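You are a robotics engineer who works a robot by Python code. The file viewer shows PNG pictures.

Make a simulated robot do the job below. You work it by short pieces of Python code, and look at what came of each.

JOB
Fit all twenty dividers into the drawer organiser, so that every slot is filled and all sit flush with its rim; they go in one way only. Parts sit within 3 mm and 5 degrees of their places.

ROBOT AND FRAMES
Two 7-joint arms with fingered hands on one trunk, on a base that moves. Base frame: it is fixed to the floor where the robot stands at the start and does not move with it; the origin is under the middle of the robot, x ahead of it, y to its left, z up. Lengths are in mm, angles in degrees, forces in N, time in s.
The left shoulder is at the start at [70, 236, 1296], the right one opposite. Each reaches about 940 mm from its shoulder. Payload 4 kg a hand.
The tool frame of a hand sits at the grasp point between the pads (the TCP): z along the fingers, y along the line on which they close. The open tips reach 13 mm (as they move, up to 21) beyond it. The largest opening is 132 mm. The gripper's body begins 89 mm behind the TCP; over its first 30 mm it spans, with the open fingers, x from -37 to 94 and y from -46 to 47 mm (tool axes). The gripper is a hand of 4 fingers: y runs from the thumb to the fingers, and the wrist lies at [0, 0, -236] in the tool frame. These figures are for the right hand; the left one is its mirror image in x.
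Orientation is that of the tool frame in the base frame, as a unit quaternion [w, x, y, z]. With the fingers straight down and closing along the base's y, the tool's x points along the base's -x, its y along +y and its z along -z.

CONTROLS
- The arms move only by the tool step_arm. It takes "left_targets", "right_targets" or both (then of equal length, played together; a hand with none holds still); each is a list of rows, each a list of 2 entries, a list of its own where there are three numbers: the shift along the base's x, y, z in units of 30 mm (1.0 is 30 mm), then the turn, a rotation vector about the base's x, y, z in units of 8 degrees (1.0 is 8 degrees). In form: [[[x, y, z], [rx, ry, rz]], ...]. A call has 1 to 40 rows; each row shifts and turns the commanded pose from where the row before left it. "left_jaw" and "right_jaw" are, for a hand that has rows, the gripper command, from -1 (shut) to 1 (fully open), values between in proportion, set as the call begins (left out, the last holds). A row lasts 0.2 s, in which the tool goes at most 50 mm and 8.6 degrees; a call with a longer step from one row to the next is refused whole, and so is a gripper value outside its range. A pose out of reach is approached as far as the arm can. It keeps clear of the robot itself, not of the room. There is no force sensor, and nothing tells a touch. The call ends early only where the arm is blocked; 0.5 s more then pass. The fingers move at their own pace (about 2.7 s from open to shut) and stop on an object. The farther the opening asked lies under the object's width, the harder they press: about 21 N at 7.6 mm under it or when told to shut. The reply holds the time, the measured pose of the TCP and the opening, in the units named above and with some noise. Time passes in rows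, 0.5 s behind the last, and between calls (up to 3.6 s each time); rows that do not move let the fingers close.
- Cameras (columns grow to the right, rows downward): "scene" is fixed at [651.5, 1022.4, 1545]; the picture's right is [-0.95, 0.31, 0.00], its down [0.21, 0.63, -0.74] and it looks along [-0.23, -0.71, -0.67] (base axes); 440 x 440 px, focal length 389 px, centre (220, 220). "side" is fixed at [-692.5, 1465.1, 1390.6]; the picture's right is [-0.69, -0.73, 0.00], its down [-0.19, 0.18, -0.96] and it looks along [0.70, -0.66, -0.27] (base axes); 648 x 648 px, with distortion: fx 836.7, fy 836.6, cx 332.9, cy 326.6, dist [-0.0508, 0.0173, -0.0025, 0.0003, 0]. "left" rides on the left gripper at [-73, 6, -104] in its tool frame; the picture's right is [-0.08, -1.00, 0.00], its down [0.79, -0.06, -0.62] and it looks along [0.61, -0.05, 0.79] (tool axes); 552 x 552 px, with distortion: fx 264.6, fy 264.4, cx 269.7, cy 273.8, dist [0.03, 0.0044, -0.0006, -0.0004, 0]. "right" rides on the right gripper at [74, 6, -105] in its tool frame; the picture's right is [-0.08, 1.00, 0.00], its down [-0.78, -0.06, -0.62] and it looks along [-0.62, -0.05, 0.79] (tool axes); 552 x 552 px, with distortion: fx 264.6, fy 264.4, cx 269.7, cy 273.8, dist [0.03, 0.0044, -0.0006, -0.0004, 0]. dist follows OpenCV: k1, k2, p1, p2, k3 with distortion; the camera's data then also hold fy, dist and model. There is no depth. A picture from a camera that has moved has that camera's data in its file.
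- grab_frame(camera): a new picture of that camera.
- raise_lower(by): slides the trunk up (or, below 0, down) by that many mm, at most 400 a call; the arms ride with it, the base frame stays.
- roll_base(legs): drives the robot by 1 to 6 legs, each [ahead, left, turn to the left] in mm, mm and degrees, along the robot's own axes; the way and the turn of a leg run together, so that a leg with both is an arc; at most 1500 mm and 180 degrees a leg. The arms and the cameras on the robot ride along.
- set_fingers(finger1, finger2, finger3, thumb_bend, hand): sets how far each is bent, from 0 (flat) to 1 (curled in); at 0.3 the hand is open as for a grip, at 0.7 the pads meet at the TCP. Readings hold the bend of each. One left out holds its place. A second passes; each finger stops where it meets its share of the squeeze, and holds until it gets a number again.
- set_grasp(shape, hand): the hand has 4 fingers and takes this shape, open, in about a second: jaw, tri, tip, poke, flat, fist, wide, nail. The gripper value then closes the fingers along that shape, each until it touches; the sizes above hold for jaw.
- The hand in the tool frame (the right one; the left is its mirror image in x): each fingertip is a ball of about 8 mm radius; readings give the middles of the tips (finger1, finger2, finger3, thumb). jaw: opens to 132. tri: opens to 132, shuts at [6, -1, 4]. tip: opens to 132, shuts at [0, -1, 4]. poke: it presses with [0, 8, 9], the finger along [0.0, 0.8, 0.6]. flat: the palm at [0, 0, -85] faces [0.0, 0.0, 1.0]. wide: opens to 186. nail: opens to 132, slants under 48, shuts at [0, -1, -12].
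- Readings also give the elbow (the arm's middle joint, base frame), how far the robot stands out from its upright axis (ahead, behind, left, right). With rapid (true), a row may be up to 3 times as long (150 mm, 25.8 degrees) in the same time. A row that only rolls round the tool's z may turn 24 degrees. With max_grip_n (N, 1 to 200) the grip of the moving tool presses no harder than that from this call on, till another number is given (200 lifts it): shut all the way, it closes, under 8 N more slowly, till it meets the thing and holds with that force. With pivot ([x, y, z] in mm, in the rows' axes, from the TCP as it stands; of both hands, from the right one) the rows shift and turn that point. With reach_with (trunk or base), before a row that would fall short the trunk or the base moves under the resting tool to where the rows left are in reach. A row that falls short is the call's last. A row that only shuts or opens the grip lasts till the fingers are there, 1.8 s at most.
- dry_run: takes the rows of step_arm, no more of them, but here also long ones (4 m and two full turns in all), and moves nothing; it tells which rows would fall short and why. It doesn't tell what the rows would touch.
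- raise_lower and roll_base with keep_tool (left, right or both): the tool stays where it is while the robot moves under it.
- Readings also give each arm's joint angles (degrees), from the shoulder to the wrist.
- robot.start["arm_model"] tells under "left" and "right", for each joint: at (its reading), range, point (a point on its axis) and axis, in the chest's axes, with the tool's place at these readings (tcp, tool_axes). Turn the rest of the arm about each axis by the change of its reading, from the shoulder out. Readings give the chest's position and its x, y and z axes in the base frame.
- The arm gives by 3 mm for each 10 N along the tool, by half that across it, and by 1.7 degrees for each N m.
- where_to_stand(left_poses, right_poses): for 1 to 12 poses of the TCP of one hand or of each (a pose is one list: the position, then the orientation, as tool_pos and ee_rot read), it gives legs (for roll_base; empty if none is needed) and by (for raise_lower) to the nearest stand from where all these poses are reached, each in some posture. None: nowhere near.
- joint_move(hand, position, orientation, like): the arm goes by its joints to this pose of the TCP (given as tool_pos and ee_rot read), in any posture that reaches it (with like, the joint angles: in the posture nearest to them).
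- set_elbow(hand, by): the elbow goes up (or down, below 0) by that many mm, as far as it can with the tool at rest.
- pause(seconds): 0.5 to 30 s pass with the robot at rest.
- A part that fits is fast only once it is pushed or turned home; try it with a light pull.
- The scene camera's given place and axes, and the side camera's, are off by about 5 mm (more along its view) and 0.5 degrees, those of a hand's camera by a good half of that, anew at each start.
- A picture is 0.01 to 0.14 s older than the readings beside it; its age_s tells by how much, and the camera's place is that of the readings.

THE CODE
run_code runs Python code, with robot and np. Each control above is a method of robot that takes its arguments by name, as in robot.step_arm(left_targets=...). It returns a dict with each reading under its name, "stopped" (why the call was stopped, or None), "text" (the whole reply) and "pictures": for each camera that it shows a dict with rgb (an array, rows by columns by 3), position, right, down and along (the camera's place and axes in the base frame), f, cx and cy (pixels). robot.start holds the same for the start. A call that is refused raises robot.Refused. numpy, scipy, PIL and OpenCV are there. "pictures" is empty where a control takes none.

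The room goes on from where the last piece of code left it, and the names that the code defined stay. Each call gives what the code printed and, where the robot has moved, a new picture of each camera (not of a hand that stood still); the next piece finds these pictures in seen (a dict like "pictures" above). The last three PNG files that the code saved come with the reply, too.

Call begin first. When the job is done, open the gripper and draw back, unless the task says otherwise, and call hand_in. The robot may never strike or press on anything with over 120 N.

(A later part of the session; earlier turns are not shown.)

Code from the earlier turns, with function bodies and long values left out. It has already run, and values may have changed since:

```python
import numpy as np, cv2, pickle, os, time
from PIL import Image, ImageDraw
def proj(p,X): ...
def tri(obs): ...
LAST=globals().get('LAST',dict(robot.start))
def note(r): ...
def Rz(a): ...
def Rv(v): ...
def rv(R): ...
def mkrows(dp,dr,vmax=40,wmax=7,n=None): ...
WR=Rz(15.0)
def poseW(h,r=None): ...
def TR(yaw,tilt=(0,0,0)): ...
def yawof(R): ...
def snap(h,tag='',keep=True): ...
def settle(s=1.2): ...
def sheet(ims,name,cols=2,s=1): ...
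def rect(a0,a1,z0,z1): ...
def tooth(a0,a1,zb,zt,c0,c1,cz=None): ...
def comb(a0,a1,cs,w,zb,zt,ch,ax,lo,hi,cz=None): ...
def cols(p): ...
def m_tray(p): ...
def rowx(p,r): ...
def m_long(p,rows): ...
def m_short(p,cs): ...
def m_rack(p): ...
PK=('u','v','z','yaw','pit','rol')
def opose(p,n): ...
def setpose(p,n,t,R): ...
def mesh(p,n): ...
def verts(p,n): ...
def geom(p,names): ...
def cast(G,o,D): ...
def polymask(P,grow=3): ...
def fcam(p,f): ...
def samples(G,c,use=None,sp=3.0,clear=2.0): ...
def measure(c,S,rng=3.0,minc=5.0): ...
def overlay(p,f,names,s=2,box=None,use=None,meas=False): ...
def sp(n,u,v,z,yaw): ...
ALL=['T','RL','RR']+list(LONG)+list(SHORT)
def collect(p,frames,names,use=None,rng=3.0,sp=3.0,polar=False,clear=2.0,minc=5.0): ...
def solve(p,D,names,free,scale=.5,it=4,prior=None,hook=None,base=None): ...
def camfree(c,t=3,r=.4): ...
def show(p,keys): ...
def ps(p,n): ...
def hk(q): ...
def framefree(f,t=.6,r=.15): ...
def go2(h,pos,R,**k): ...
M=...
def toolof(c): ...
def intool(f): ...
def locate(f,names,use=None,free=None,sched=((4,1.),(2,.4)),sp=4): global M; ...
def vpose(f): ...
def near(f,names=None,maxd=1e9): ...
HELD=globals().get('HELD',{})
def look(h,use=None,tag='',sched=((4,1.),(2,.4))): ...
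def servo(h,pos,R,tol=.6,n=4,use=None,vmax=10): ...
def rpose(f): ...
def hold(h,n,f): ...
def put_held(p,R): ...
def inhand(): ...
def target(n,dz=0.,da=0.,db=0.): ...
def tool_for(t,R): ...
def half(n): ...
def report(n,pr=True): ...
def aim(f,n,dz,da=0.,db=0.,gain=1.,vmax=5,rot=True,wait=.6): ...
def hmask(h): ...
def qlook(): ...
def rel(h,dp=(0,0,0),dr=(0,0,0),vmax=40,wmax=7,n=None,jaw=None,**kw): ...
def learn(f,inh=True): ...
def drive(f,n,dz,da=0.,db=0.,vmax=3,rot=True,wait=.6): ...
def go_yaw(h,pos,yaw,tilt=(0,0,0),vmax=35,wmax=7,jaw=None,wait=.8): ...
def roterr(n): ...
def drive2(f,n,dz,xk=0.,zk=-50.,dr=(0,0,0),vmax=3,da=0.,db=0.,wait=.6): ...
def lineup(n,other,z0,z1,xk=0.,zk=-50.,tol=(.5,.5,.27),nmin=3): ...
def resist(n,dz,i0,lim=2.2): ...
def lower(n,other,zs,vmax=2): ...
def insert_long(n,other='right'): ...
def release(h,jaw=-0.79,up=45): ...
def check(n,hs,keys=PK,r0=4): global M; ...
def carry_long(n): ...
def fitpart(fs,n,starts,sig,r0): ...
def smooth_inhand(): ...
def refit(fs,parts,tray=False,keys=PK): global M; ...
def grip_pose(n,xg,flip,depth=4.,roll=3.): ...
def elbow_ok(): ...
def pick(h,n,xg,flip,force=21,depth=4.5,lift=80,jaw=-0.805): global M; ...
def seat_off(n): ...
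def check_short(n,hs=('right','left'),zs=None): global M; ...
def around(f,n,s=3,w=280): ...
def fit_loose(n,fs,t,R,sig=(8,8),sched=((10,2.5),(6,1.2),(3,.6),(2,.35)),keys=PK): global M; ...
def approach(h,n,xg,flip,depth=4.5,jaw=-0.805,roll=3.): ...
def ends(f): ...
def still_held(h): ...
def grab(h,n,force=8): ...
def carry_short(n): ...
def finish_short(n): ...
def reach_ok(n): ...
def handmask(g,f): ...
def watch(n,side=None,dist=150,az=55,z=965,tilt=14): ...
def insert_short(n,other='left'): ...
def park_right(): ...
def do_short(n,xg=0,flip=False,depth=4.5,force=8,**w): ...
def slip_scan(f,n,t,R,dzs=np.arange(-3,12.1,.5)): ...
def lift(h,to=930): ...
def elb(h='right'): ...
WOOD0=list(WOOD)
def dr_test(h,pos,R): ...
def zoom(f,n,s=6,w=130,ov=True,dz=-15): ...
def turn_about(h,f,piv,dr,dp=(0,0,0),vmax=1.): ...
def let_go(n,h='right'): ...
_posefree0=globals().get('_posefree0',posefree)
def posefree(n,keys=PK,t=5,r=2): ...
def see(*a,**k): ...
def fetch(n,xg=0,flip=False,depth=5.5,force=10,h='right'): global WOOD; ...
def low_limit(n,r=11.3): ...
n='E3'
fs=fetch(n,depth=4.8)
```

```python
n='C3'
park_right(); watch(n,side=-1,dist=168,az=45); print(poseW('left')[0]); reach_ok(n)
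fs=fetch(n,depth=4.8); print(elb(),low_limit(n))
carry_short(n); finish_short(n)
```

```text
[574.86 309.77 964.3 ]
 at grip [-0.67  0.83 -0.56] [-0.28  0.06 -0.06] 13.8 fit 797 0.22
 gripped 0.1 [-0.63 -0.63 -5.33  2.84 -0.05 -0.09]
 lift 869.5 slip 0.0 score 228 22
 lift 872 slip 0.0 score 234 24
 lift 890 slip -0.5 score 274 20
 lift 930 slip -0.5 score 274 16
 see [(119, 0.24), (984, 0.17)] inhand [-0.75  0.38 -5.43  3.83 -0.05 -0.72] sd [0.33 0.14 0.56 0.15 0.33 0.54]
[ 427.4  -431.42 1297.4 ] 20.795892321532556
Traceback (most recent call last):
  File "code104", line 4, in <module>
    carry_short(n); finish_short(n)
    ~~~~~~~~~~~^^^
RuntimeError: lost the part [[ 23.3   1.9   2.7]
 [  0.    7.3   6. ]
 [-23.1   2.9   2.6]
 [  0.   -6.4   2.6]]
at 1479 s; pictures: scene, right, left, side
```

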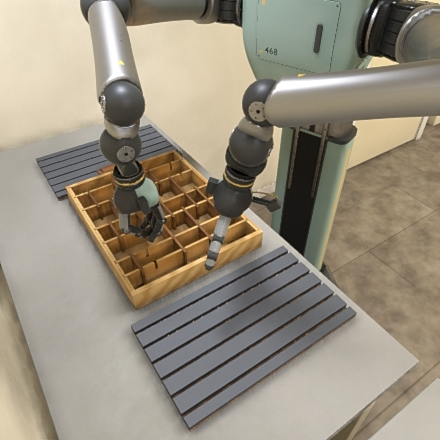

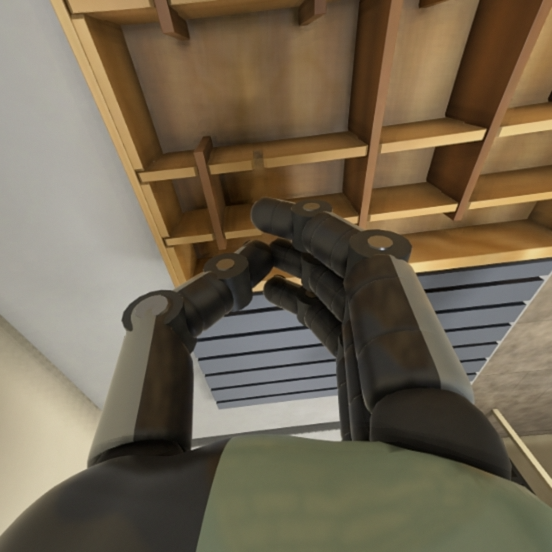

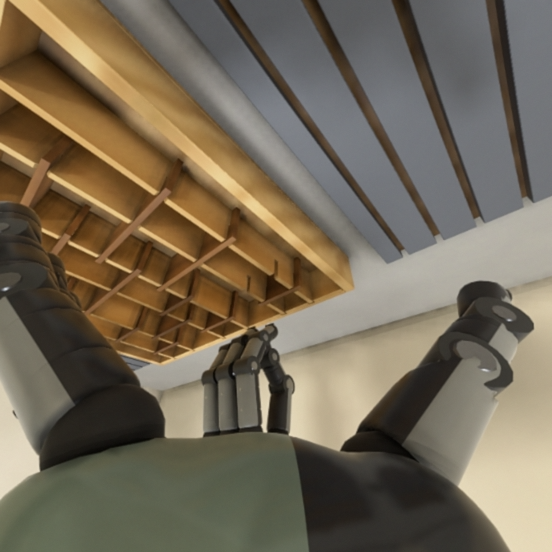

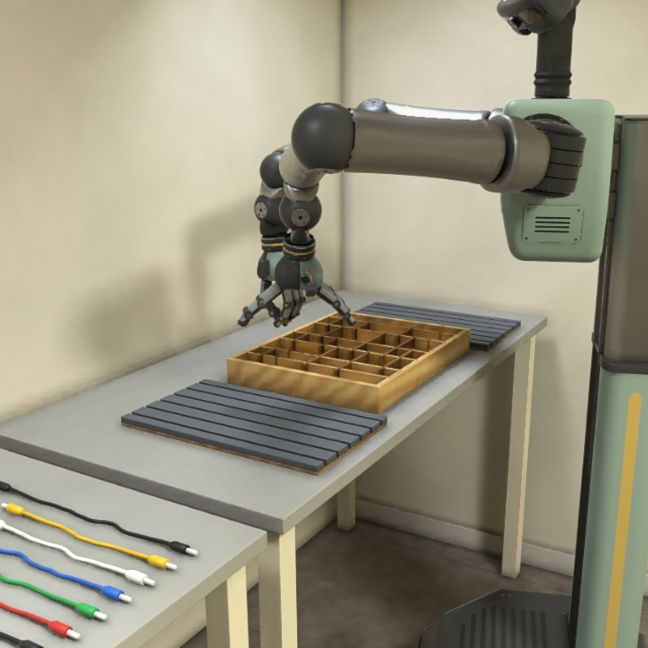

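```python
HELD.clear(); ALL0=list(ALL); ALL=[k for k in ALL0 if k!='C3']; WOOD=[k for k in WOOD0 if k!='C3']
go_yaw('right',[660,60,1000],91,wait=0)
note(robot.set_grasp(shape='wide',hand='right'))
go_yaw('right',[660,30,1000],91,wait=.6); f1=look('right')
go_yaw('right',[660,-170,1000],91,wait=.6); f2=look('right')
sheet([f1,f2],'a.png',2,s=1.6)
```

```text
at 1486 s; pictures: scene, right, side, a.png
```

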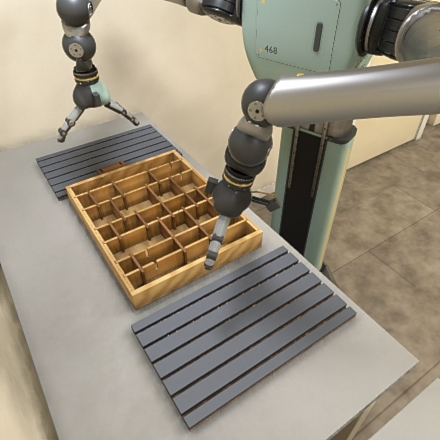

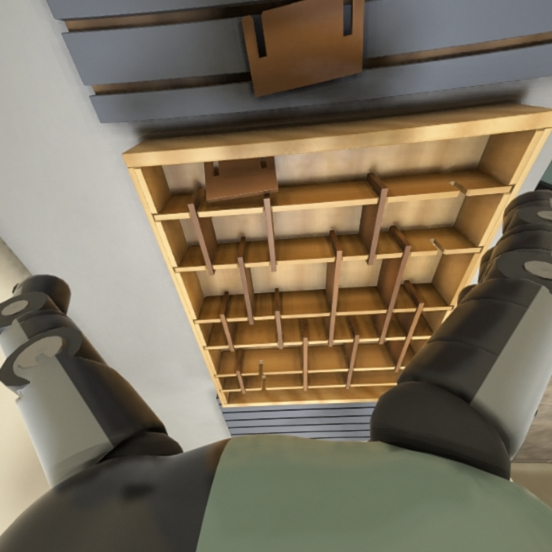

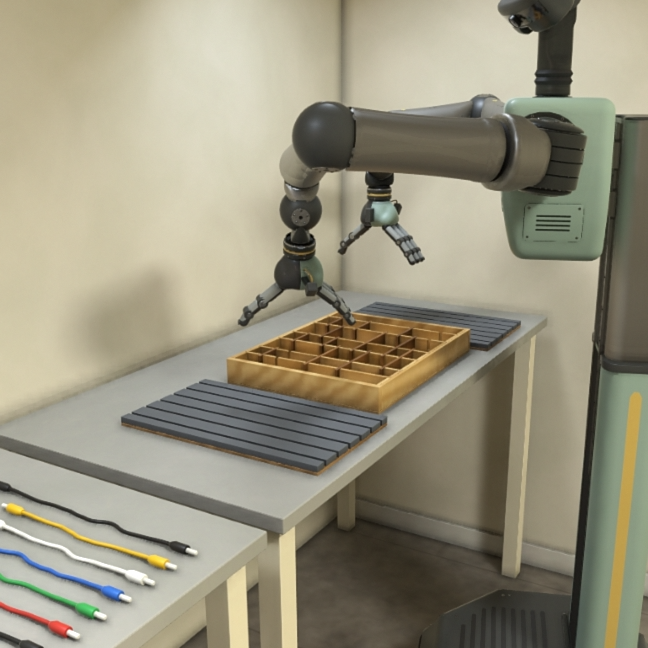

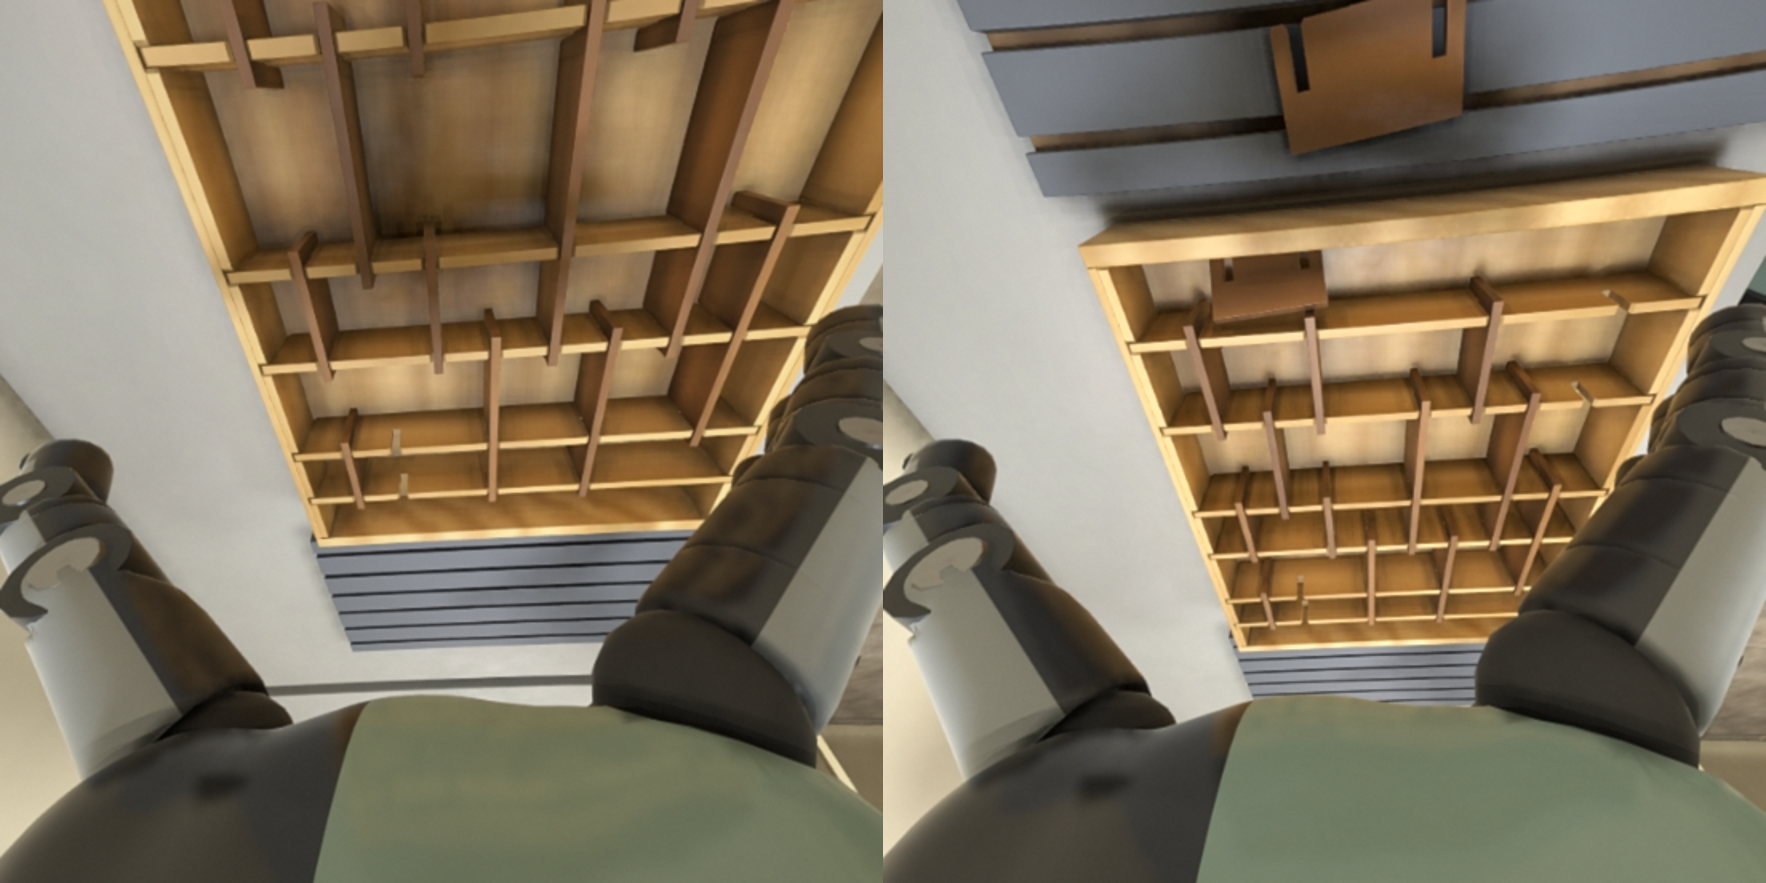

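```python
FS=[f2]
for pos,yaw,tilt in (([690,-125,930],91,(0,0,0)),([690,-200,925],91,(0,0,0)),([700,-150,925],1,(0,0,0)),([670,-150,925],181,(0,0,0))):
    go_yaw('right',pos,yaw,tilt,wait=.6); FS.append(look('right')); print(FS[-1]['inf']['n'],round(FS[-1]['inf']['med'],2))
def zoomat(f,X,s=4,w=200,ov=False):
    c=proj(fcam(M,f),np.asarray(X,float)); x,y=[int(np.clip(v-w/2,0,552-w)) for v in c]
    if ov: return overlay(M,f,ALL,s=s,box=(x,y,x+w,y+w))
    return Image.fromarray(f['rgb']).crop((x,y,x+w,y+w)).resize((int(w*s),int(w*s)),Image.BICUBIC)
sheet([zoomat(f,[690,-160,825],3.5,230) for f in FS[1:]],'a.png',2)
```

```text
1666 0.22
1367 0.21
926 0.29
1516 0.23
at 1500 s; pictures: scene, right, side, a.png
```

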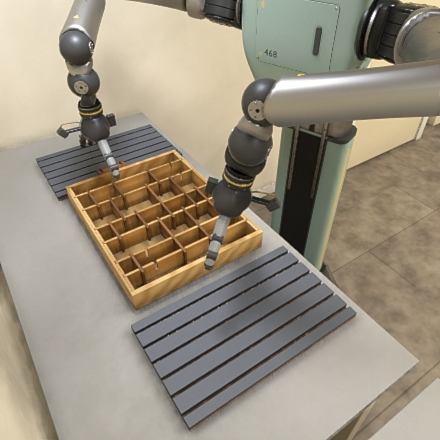

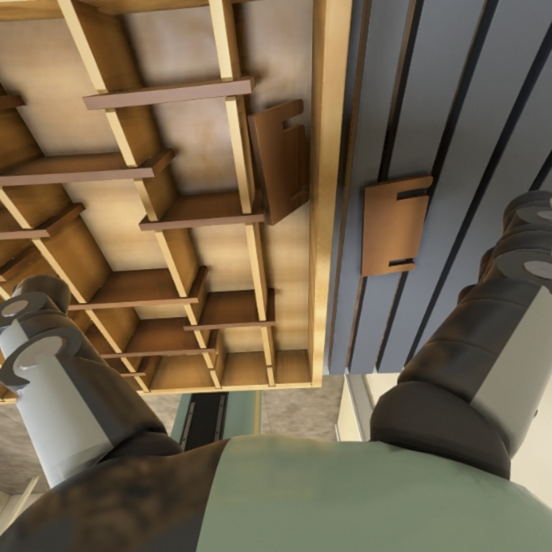

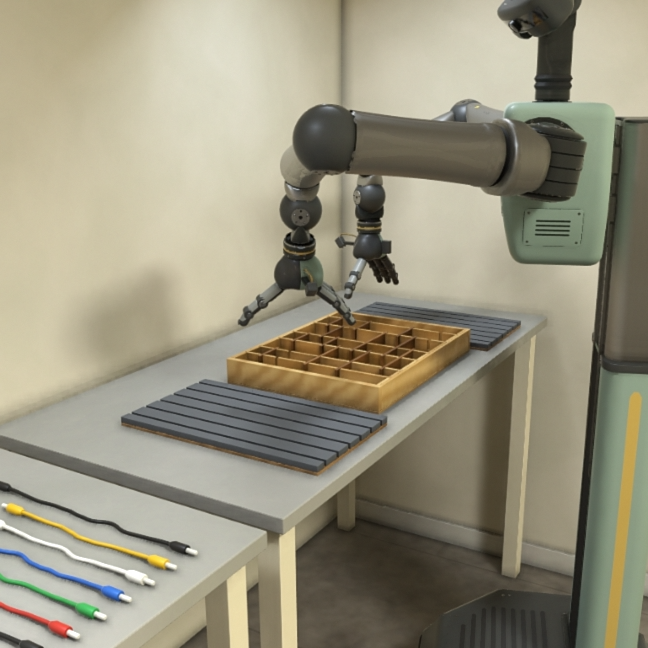

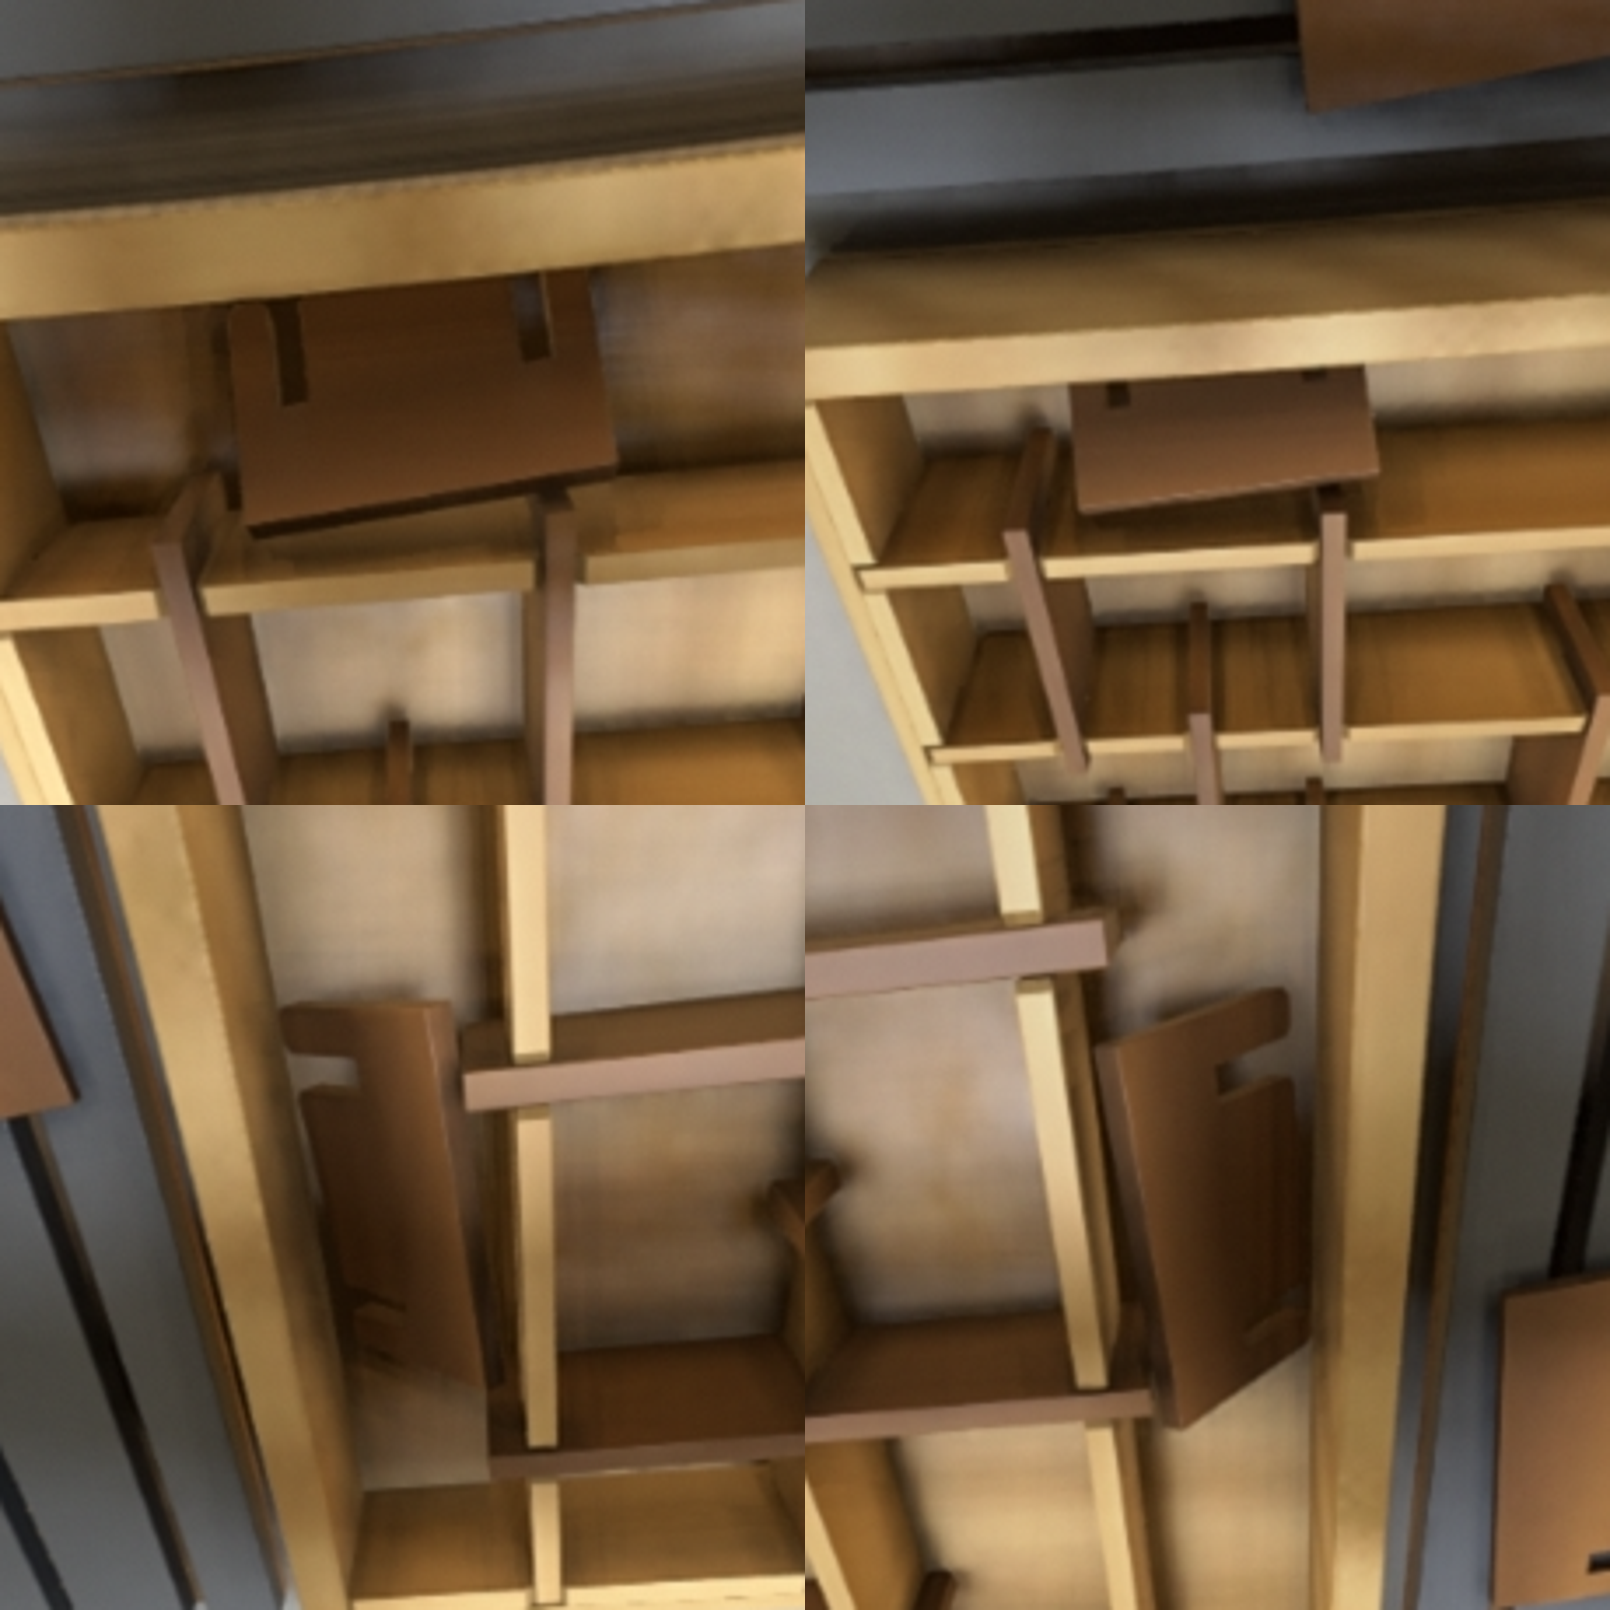

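```python
ALL=list(ALL0)
def px(f,X,u,v,s=3.5,w=230,ox=0,oy=0):
    c=proj(fcam(M,f),np.asarray(X,float)); x,y=[int(np.clip(q-w/2,0,552-w)) for q in c]
    return (fcam(M,f),np.array([x+(u-ox+.5)/s-.5,y+(v-oy+.5)/s-.5]))
X0=[690,-160,825]
a,ea=tri([px(FS[1],X0,248,526),px(FS[2],X0,1078,511,ox=805),px(FS[3],X0,483,1385,oy=805),px(FS[4],X0,1116,1047,ox=805,oy=805)])
b,eb=tri([px(FS[1],X0,618,465),px(FS[2],X0,1379,470,ox=805),px(FS[3],X0,432,1008,oy=805),px(FS[4],X0,1183,1428,ox=805,oy=805)])
print(a,ea,b,eb,np.linalg.norm(a-b))
def fit_free(n,fs,starts,r0=5):
    global M
    best=None
    for t,R in starts:
        q=dict(M); setpose(q,n,t,R); fre=_posefree0(n,PK,3,4); base={k:q[k] for k in fre}
        for rng,sc in((r0,1.5),(3,.8),(2.5,.5),(2,.35)):
            D=collect(q,fs,ALL,use=[n],rng=rng,sp=2.5,clear=1.5,minc=3); q,i3=solve(q,D,ALL,fre,sc,2,base=base)
        score=sum(float((np.minimum(S['g']/20,1)*np.exp(-.5*(S['r']/.3)**2)).sum()) for S in D)
        print('  ',np.round([q[n+'.'+k] for k in PK],1),round(score),[(len(S['r']),round(float(np.median(np.abs(S['r']))),2)) for S in D])
        if best is None or score>best[0]: best=(score,q)
    M=best[1]
yaw=np.degrees(np.arctan2(*(a-b)[1::-1])); st=[]
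for rol in(-40,-46,-52):
    R=Rz(yaw)@Rv([rol,0,0]); st.append(((a+b)/2+R@[0,3,0],R))
fit_free('C3',FS,st)
V=verts(M,'C3'); t,R=opose(M,'T'); print(((V-t)@R).min(0),((V-t)@R).max(0))
sheet([zoomat(f,X0,3.5,230,True) for f in FS[1:]],'a.png',2)
```

```text
[ 722.89 -144.44  845.45] [array([-0.1, -0.3]), array([ 0.7, -0.8]), array([1. , 1.4]), array([0.1, 0.7])] [ 650.   -151.02  844.66] [array([-0.5, -0.3]), array([-0.3, -0. ]), array([-1. , -0.5]), array([-1. ,  0.5])] 73.18735104762419
   [ 686.5 -145.7  843.4    5.4   -0.2  -41.5] 355 [(104, 0.19), (154, 0.3), (90, 0.32), (192, 0.28), (191, 0.22)]
   [ 686.5 -145.6  843.3    5.4   -0.3  -42. ] 355 [(106, 0.17), (151, 0.24), (89, 0.34), (186, 0.26), (187, 0.23)]
   [ 686.5 -145.6  843.1    5.3   -0.2  -44.1] 280 [(102, 0.3), (149, 0.14), (28, 0.32), (185, 0.43), (186, 0.56)]
[  45.49 -224.53  -50.15] [ 121.91 -181.07   -8.61]
at 1500 s; pictures: a.png
```

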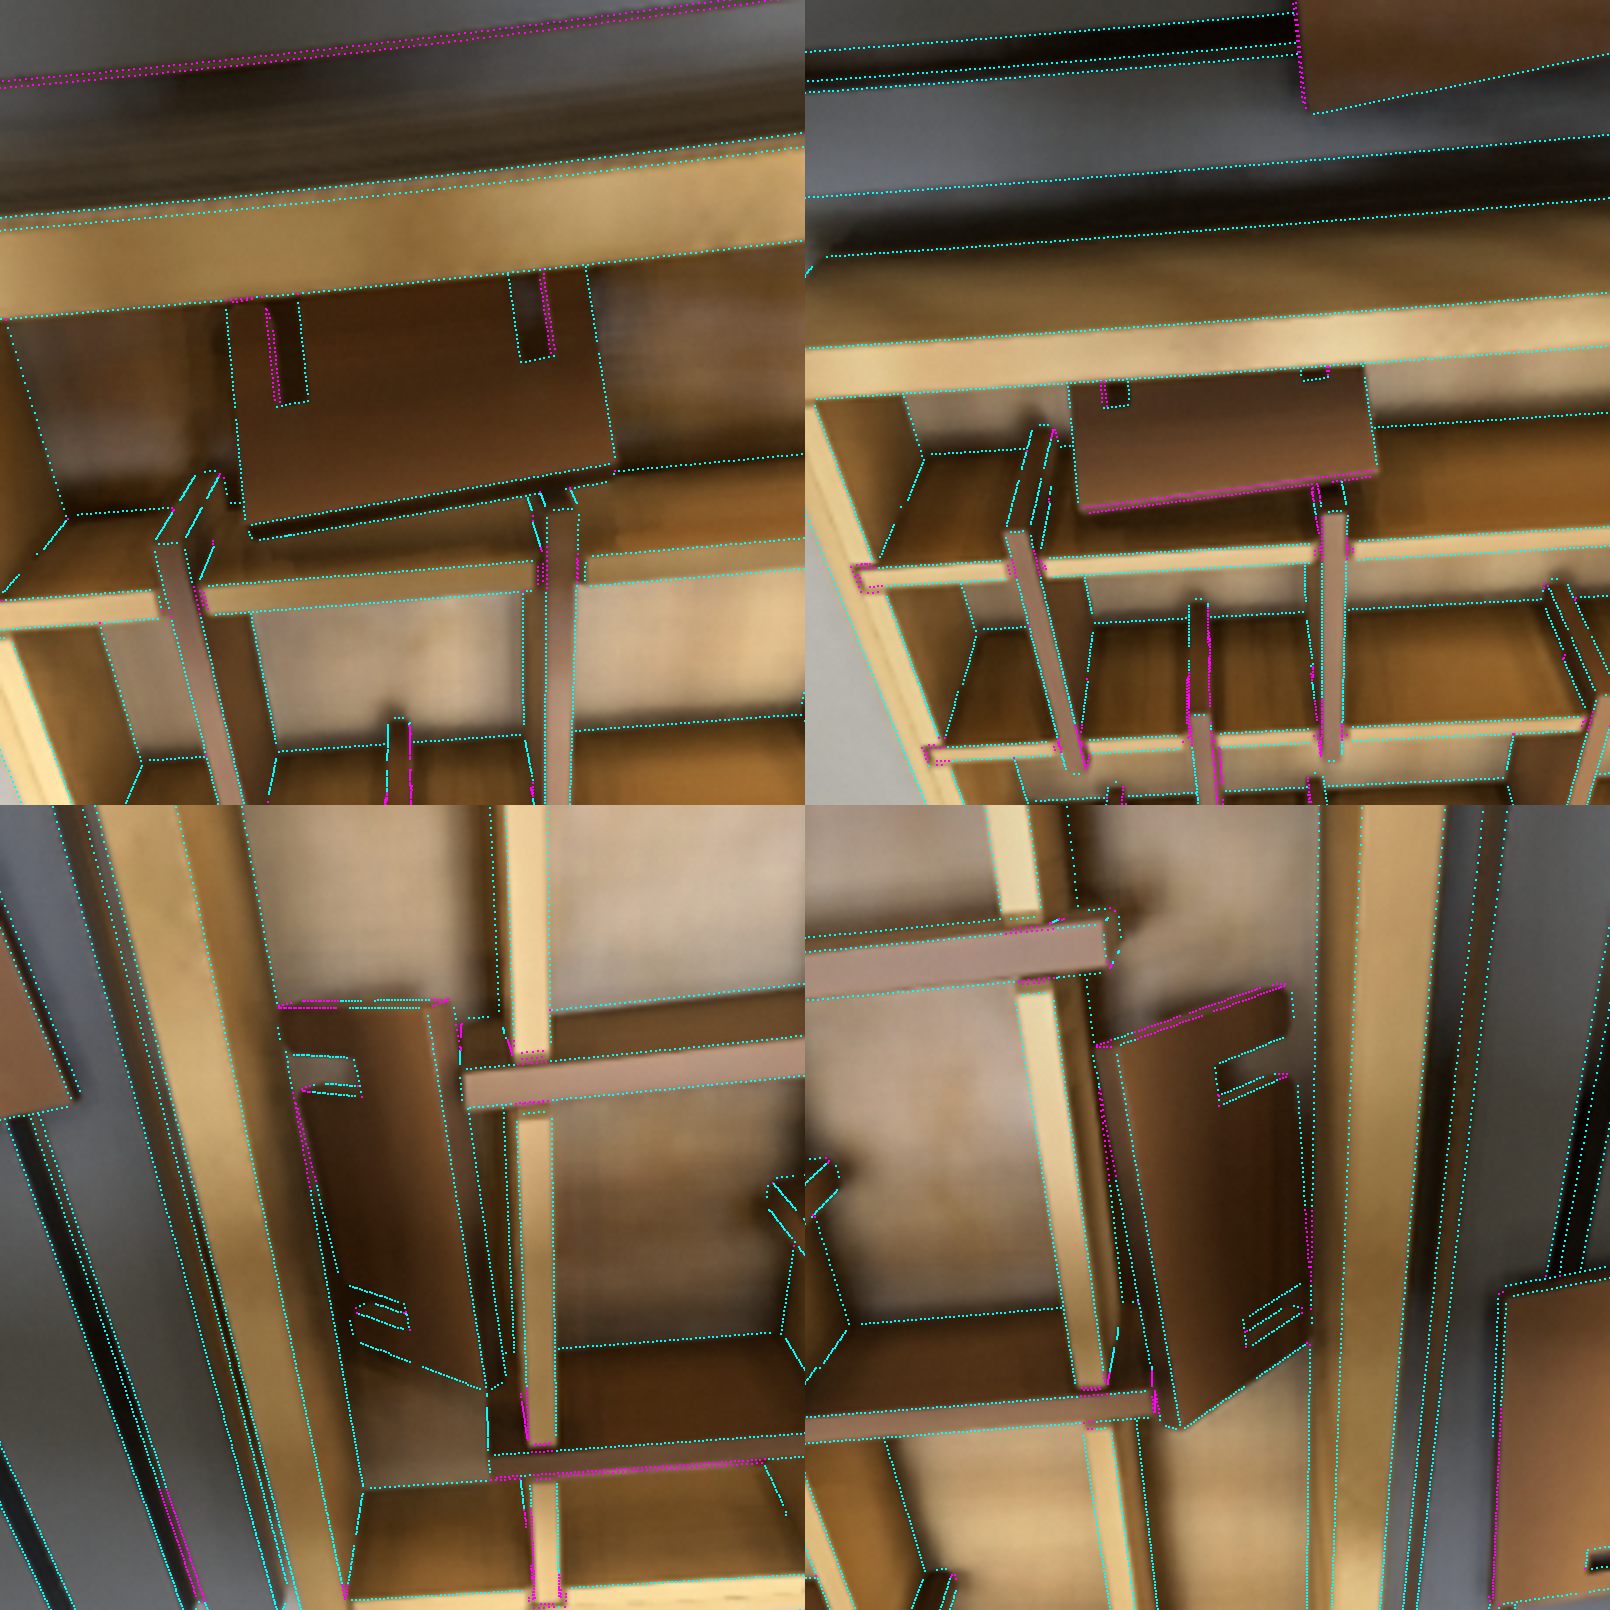

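```python
go_yaw('right',[620,-120,1000],91,wait=.5)
go_yaw('left',[600,60,1010],91,tilt=(-35,0,0),wait=.5)
ims=[]; KIN=[]
def rec(tag):
    print(tag,LAST['right_shape'],LAST['right_grip_width'],LAST['right_bend'],LAST['right_fingertips'])
    g=snap('left',tag); f=snap('right',tag); KIN.append((tag,f,g)); ims.extend([f,g])
note(robot.set_grasp(shape='tip',hand='right')); rec('tip')
rel('right',n=8,jaw=0.1); rec('tip 73')
note(robot.set_fingers(finger1=1,finger3=1,hand='right')); settle(3); rec('curl')
sheet(ims,'a.png',2,s=1.2)
```

```text
tip tip 131.8 [0.0, 0.29, 0.0, 0.21] [[22.4, 101.5, -12.3], [0.4, 75.1, 4.3], [-23.9, 102.4, -12.6], [0.6, -78.7, 1.1]]
tip 73 tip 73.5 [0.0, 0.48, 0.0, 0.47] [[23.5, 102.9, -13.0], [-0.7, 44.3, 5.2], [-23.1, 103.9, -11.5], [0.2, -45.9, 4.0]]
curl fingers 57.2 [0.59, 0.48, 0.57, 0.48] [[23.5, 22.4, 11.7], [-0.7, 44.3, 5.2], [-23.6, 20.2, 15.5], [0.2, -45.9, 4.0]]
at 1514 s; pictures: scene, right, left, side, a.png
```

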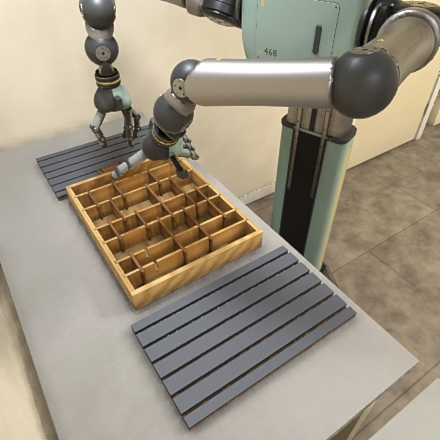

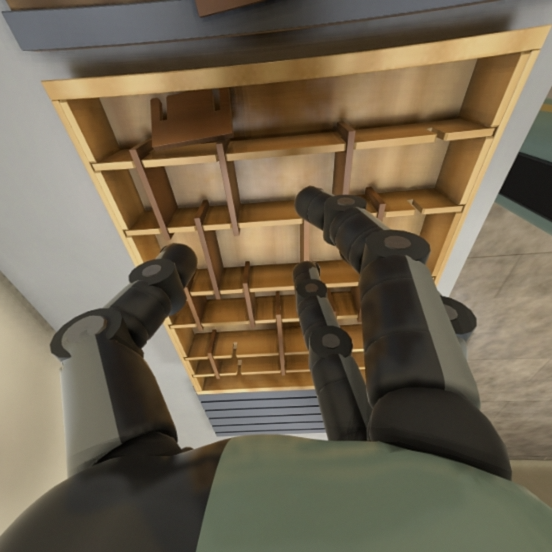

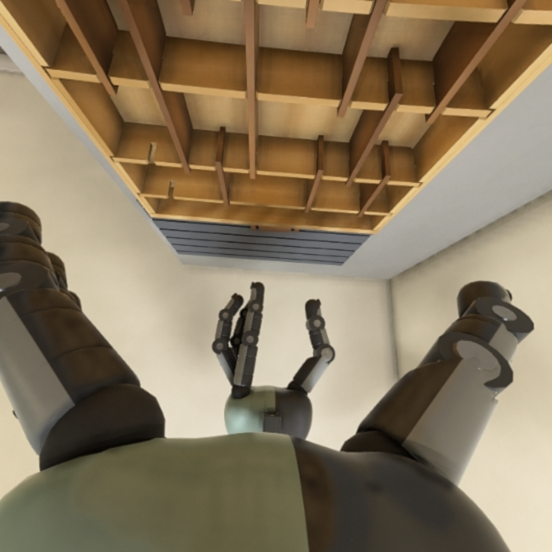

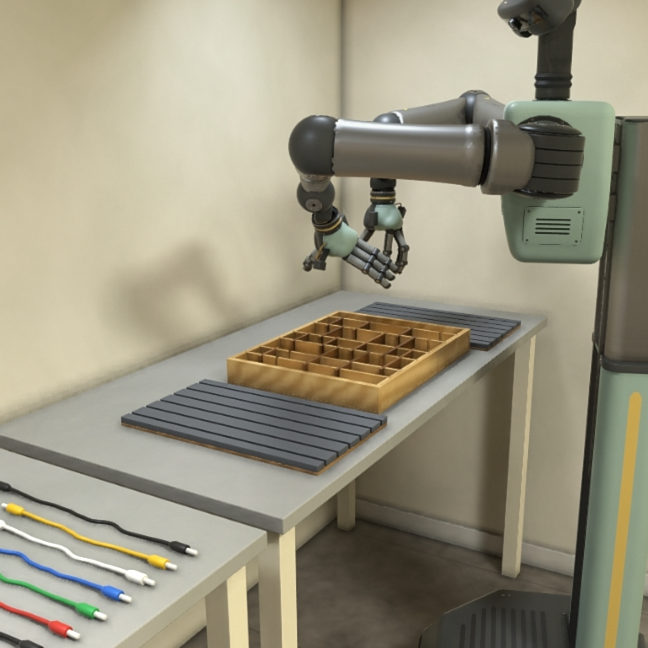

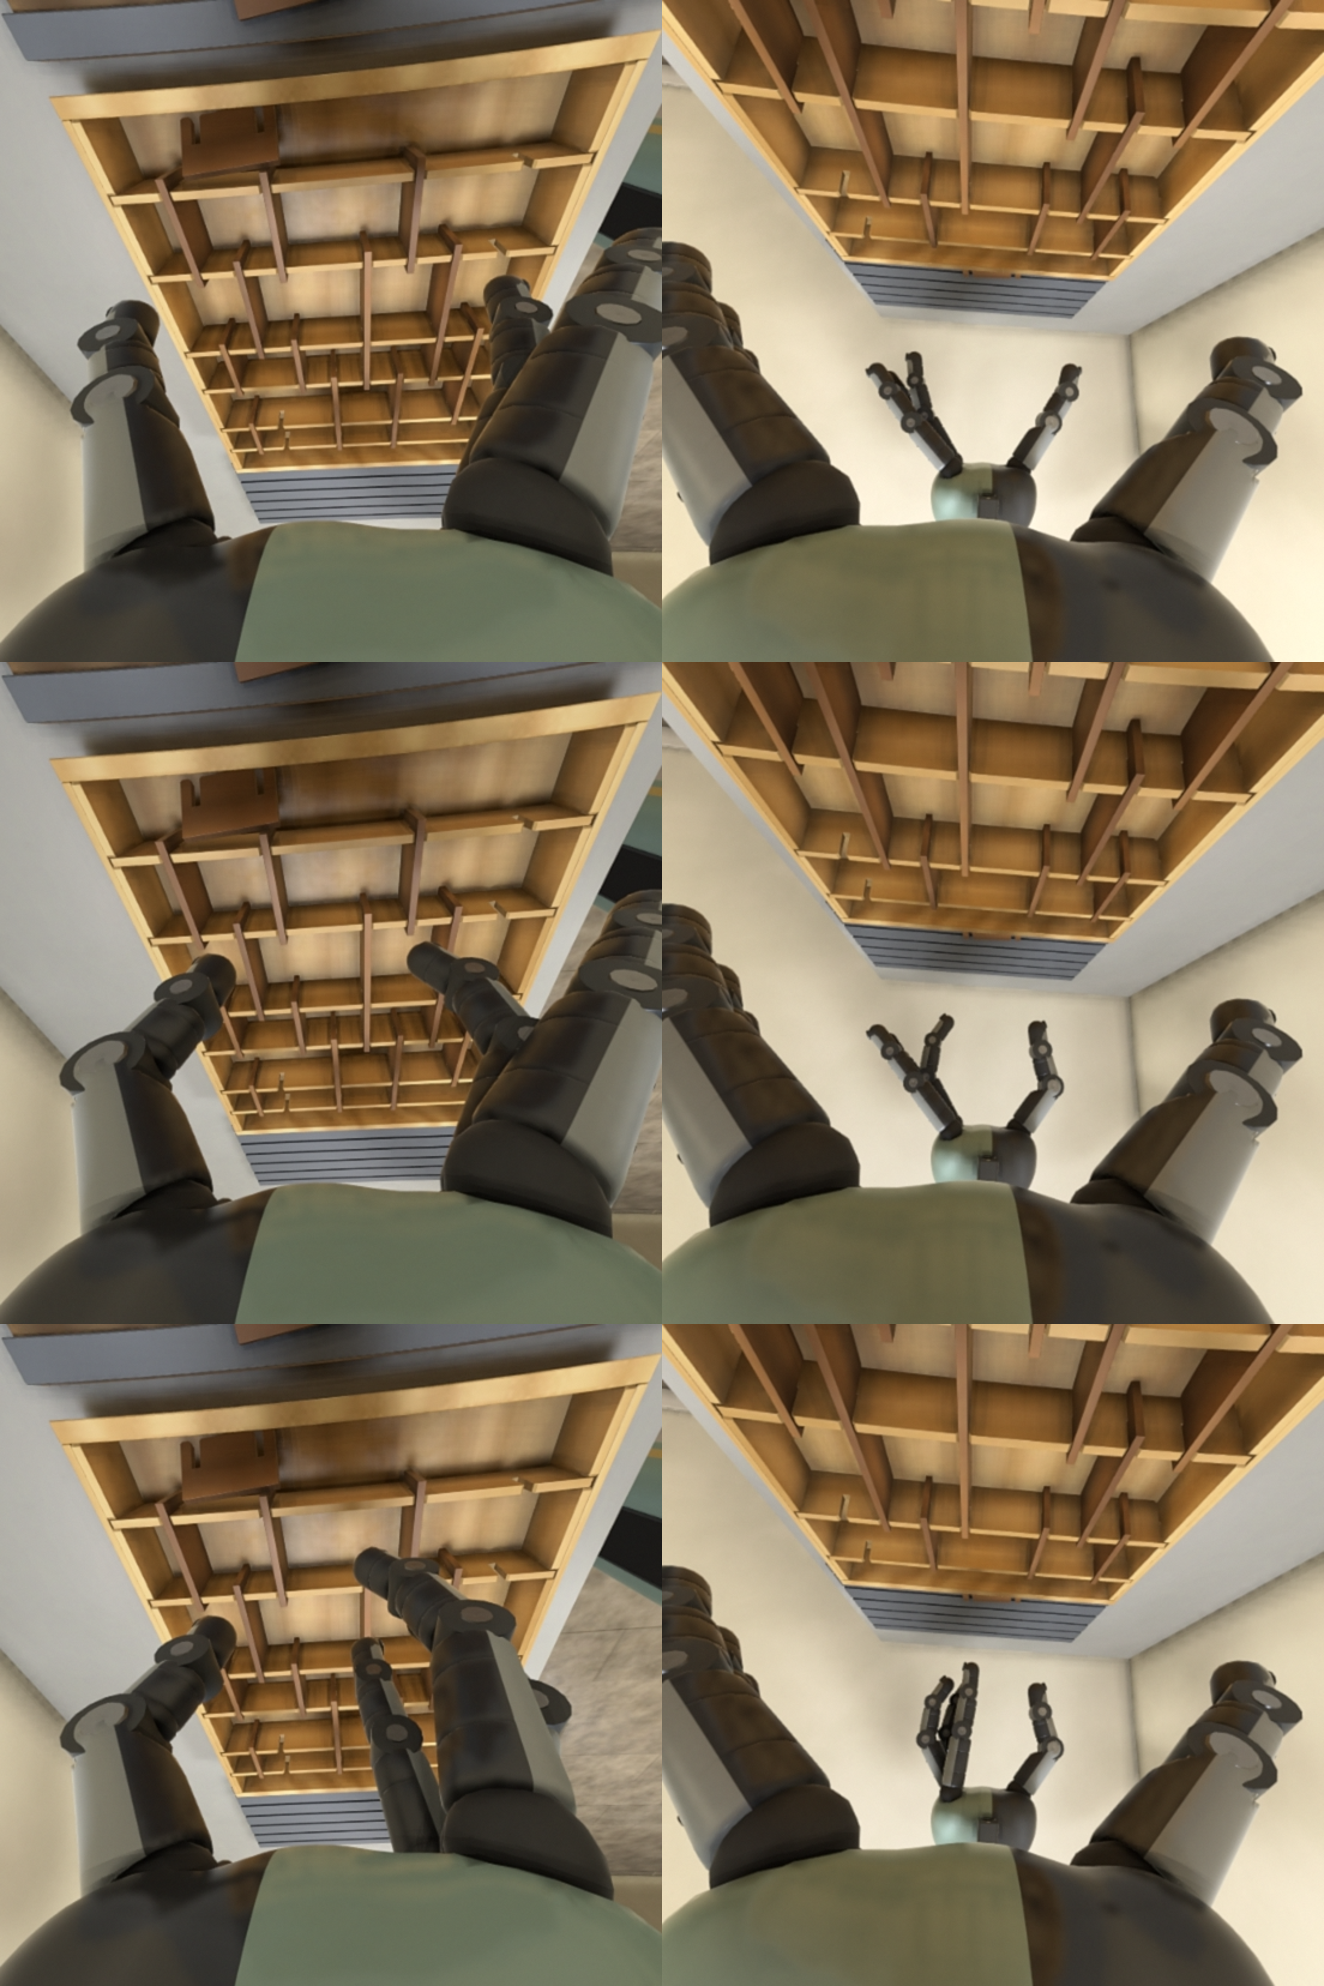

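```python
ims=[]
def rec(tag):
    print(tag,LAST['right_shape'],LAST['right_grip_width'],LAST['right_bend'],LAST['right_fingertips'])
    g=snap('left',tag); f=snap('right',tag); KIN.append((tag,f,g)); ims.append(Image.fromarray(g['rgb']).crop((170,260,390,440)).resize((660,540),Image.BICUBIC))
for b in(.7,.8,.9,1.):
    r=note(robot.set_fingers(finger1=b,finger3=b,hand='right')); settle(1); print(b,LAST['right_bend'],LAST['right_fingertips'])
print(r['text'][:600])
rec('curl2')
note(robot.set_grasp(shape='wide',hand='right')); settle(1)
note(robot.set_grasp(shape='poke',hand='right')); settle(1.5); rec('poke')
note(robot.set_grasp(shape='fist',hand='right')); settle(1.5); rec('fist')
note(robot.set_grasp(shape='nail',hand='right')); settle(1.5); rel('right',n=8,jaw=0.1); rec('nail 73')
rel('right',n=8,jaw=-.4); rec('nail 40')
rel('right',n=8,jaw=-.85); rec('nail 10')
sheet(ims,'a.png',3)
```

```text
0.7 [0.7, 0.48, 0.61, 0.48] [[23.2, 8.6, 4.8], [-0.7, 44.3, 5.2], [-23.7, 12.3, 15.1], [0.2, -45.9, 4.0]]
0.8 [0.79, 0.48, 0.62, 0.48] [[23.4, -8.4, -7.3], [-0.7, 44.3, 5.2], [-23.2, 11.7, 14.9], [0.2, -45.9, 4.0]]
0.9 [0.88, 0.48, 0.62, 0.48] [[23.3, -18.3, -22.0], [-0.7, 44.3, 5.2], [-22.4, 10.1, 15.2], [0.2, -45.9, 4.0]]
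1.0 [0.98, 0.48, 0.63, 0.48] [[22.9, -22.1, -38.5], [-0.7, 44.3, 5.2], [-23.0, 12.9, 13.2], [0.2, -45.9, 4.0]]
clock: 1522.7
left_tool_pos: [564.4, 214.3, 1011.3]
left_ee_rot: [0.185, 0.761, -0.574, 0.237]
left_grip_width: 185.2
left_shape: wide
left_bend: [0.02, 0.02, 0.01, 0.0]
left_fingertips: [[-22.2, 101.9, -13.4], [0.1, 101.4, -11.6], [23.0, 102.5, -12.4], [-0.5, -103.0, -16.2]]
left_joint angles: [94.3, 9.6, -99.8, 93.1, -48.1, 18.1, -19.8]
left_elbow: [283.2, 553.5, 1316.8]
right_tool_pos: [629.4, 43.4, 1001.0]
right_ee_rot: [0.001, 0.798, -0.603, 0.0]
right_grip_width: 35.2
right_shape: fingers
right_bend: [0.95, 0.48, 0.63, 0.48]
right_fingertips: [[22.5, -23.2, -34.1], [-0.7, 44.3, 5.2], [-2
curl2 fingers 39.1 [0.98, 0.48, 0.63, 0.48] [[22.9, -22.1, -38.5], [-0.7, 44.3, 5.2], [-23.0, 12.9, 13.2], [0.2, -45.9, 4.0]]
poke poke 0.0 [0.81, 0.81, 0.81, 0.34] [[22.1, 12.4, -32.5], [-0.1, 11.4, -33.0], [-23.4, 10.9, -32.3], [-0.6, 0.0, 2.8]]
fist fist 0.0 [1.0, 0.74, 1.0, 0.39] [[22.5, -39.1, -99.9], [0.0, -4.2, 6.6], [-23.6, -40.3, -101.9], [-0.1, -12.0, 0.5]]
nail 73 nail 72.8 [0.01, 0.48, 0.01, 0.48] [[22.1, 102.2, -12.0], [-0.2, 44.2, 4.5], [-23.0, 102.5, -11.9], [-0.7, -46.3, 3.8]]
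nail 40 nail 40.3 [0.01, 0.62, 0.02, 0.44] [[22.1, 102.2, -12.0], [0.1, 27.8, -11.5], [-22.7, 101.1, -10.9], [-0.6, -30.1, -12.3]]
nail 10 nail 10.0 [0.01, 0.72, 0.01, 0.57] [[22.1, 102.2, -12.0], [0.0, 13.2, -10.3], [-23.4, 102.4, -12.0], [0.2, -14.6, -11.9]]
at 1544 s; pictures: scene, right, side, a.png
```

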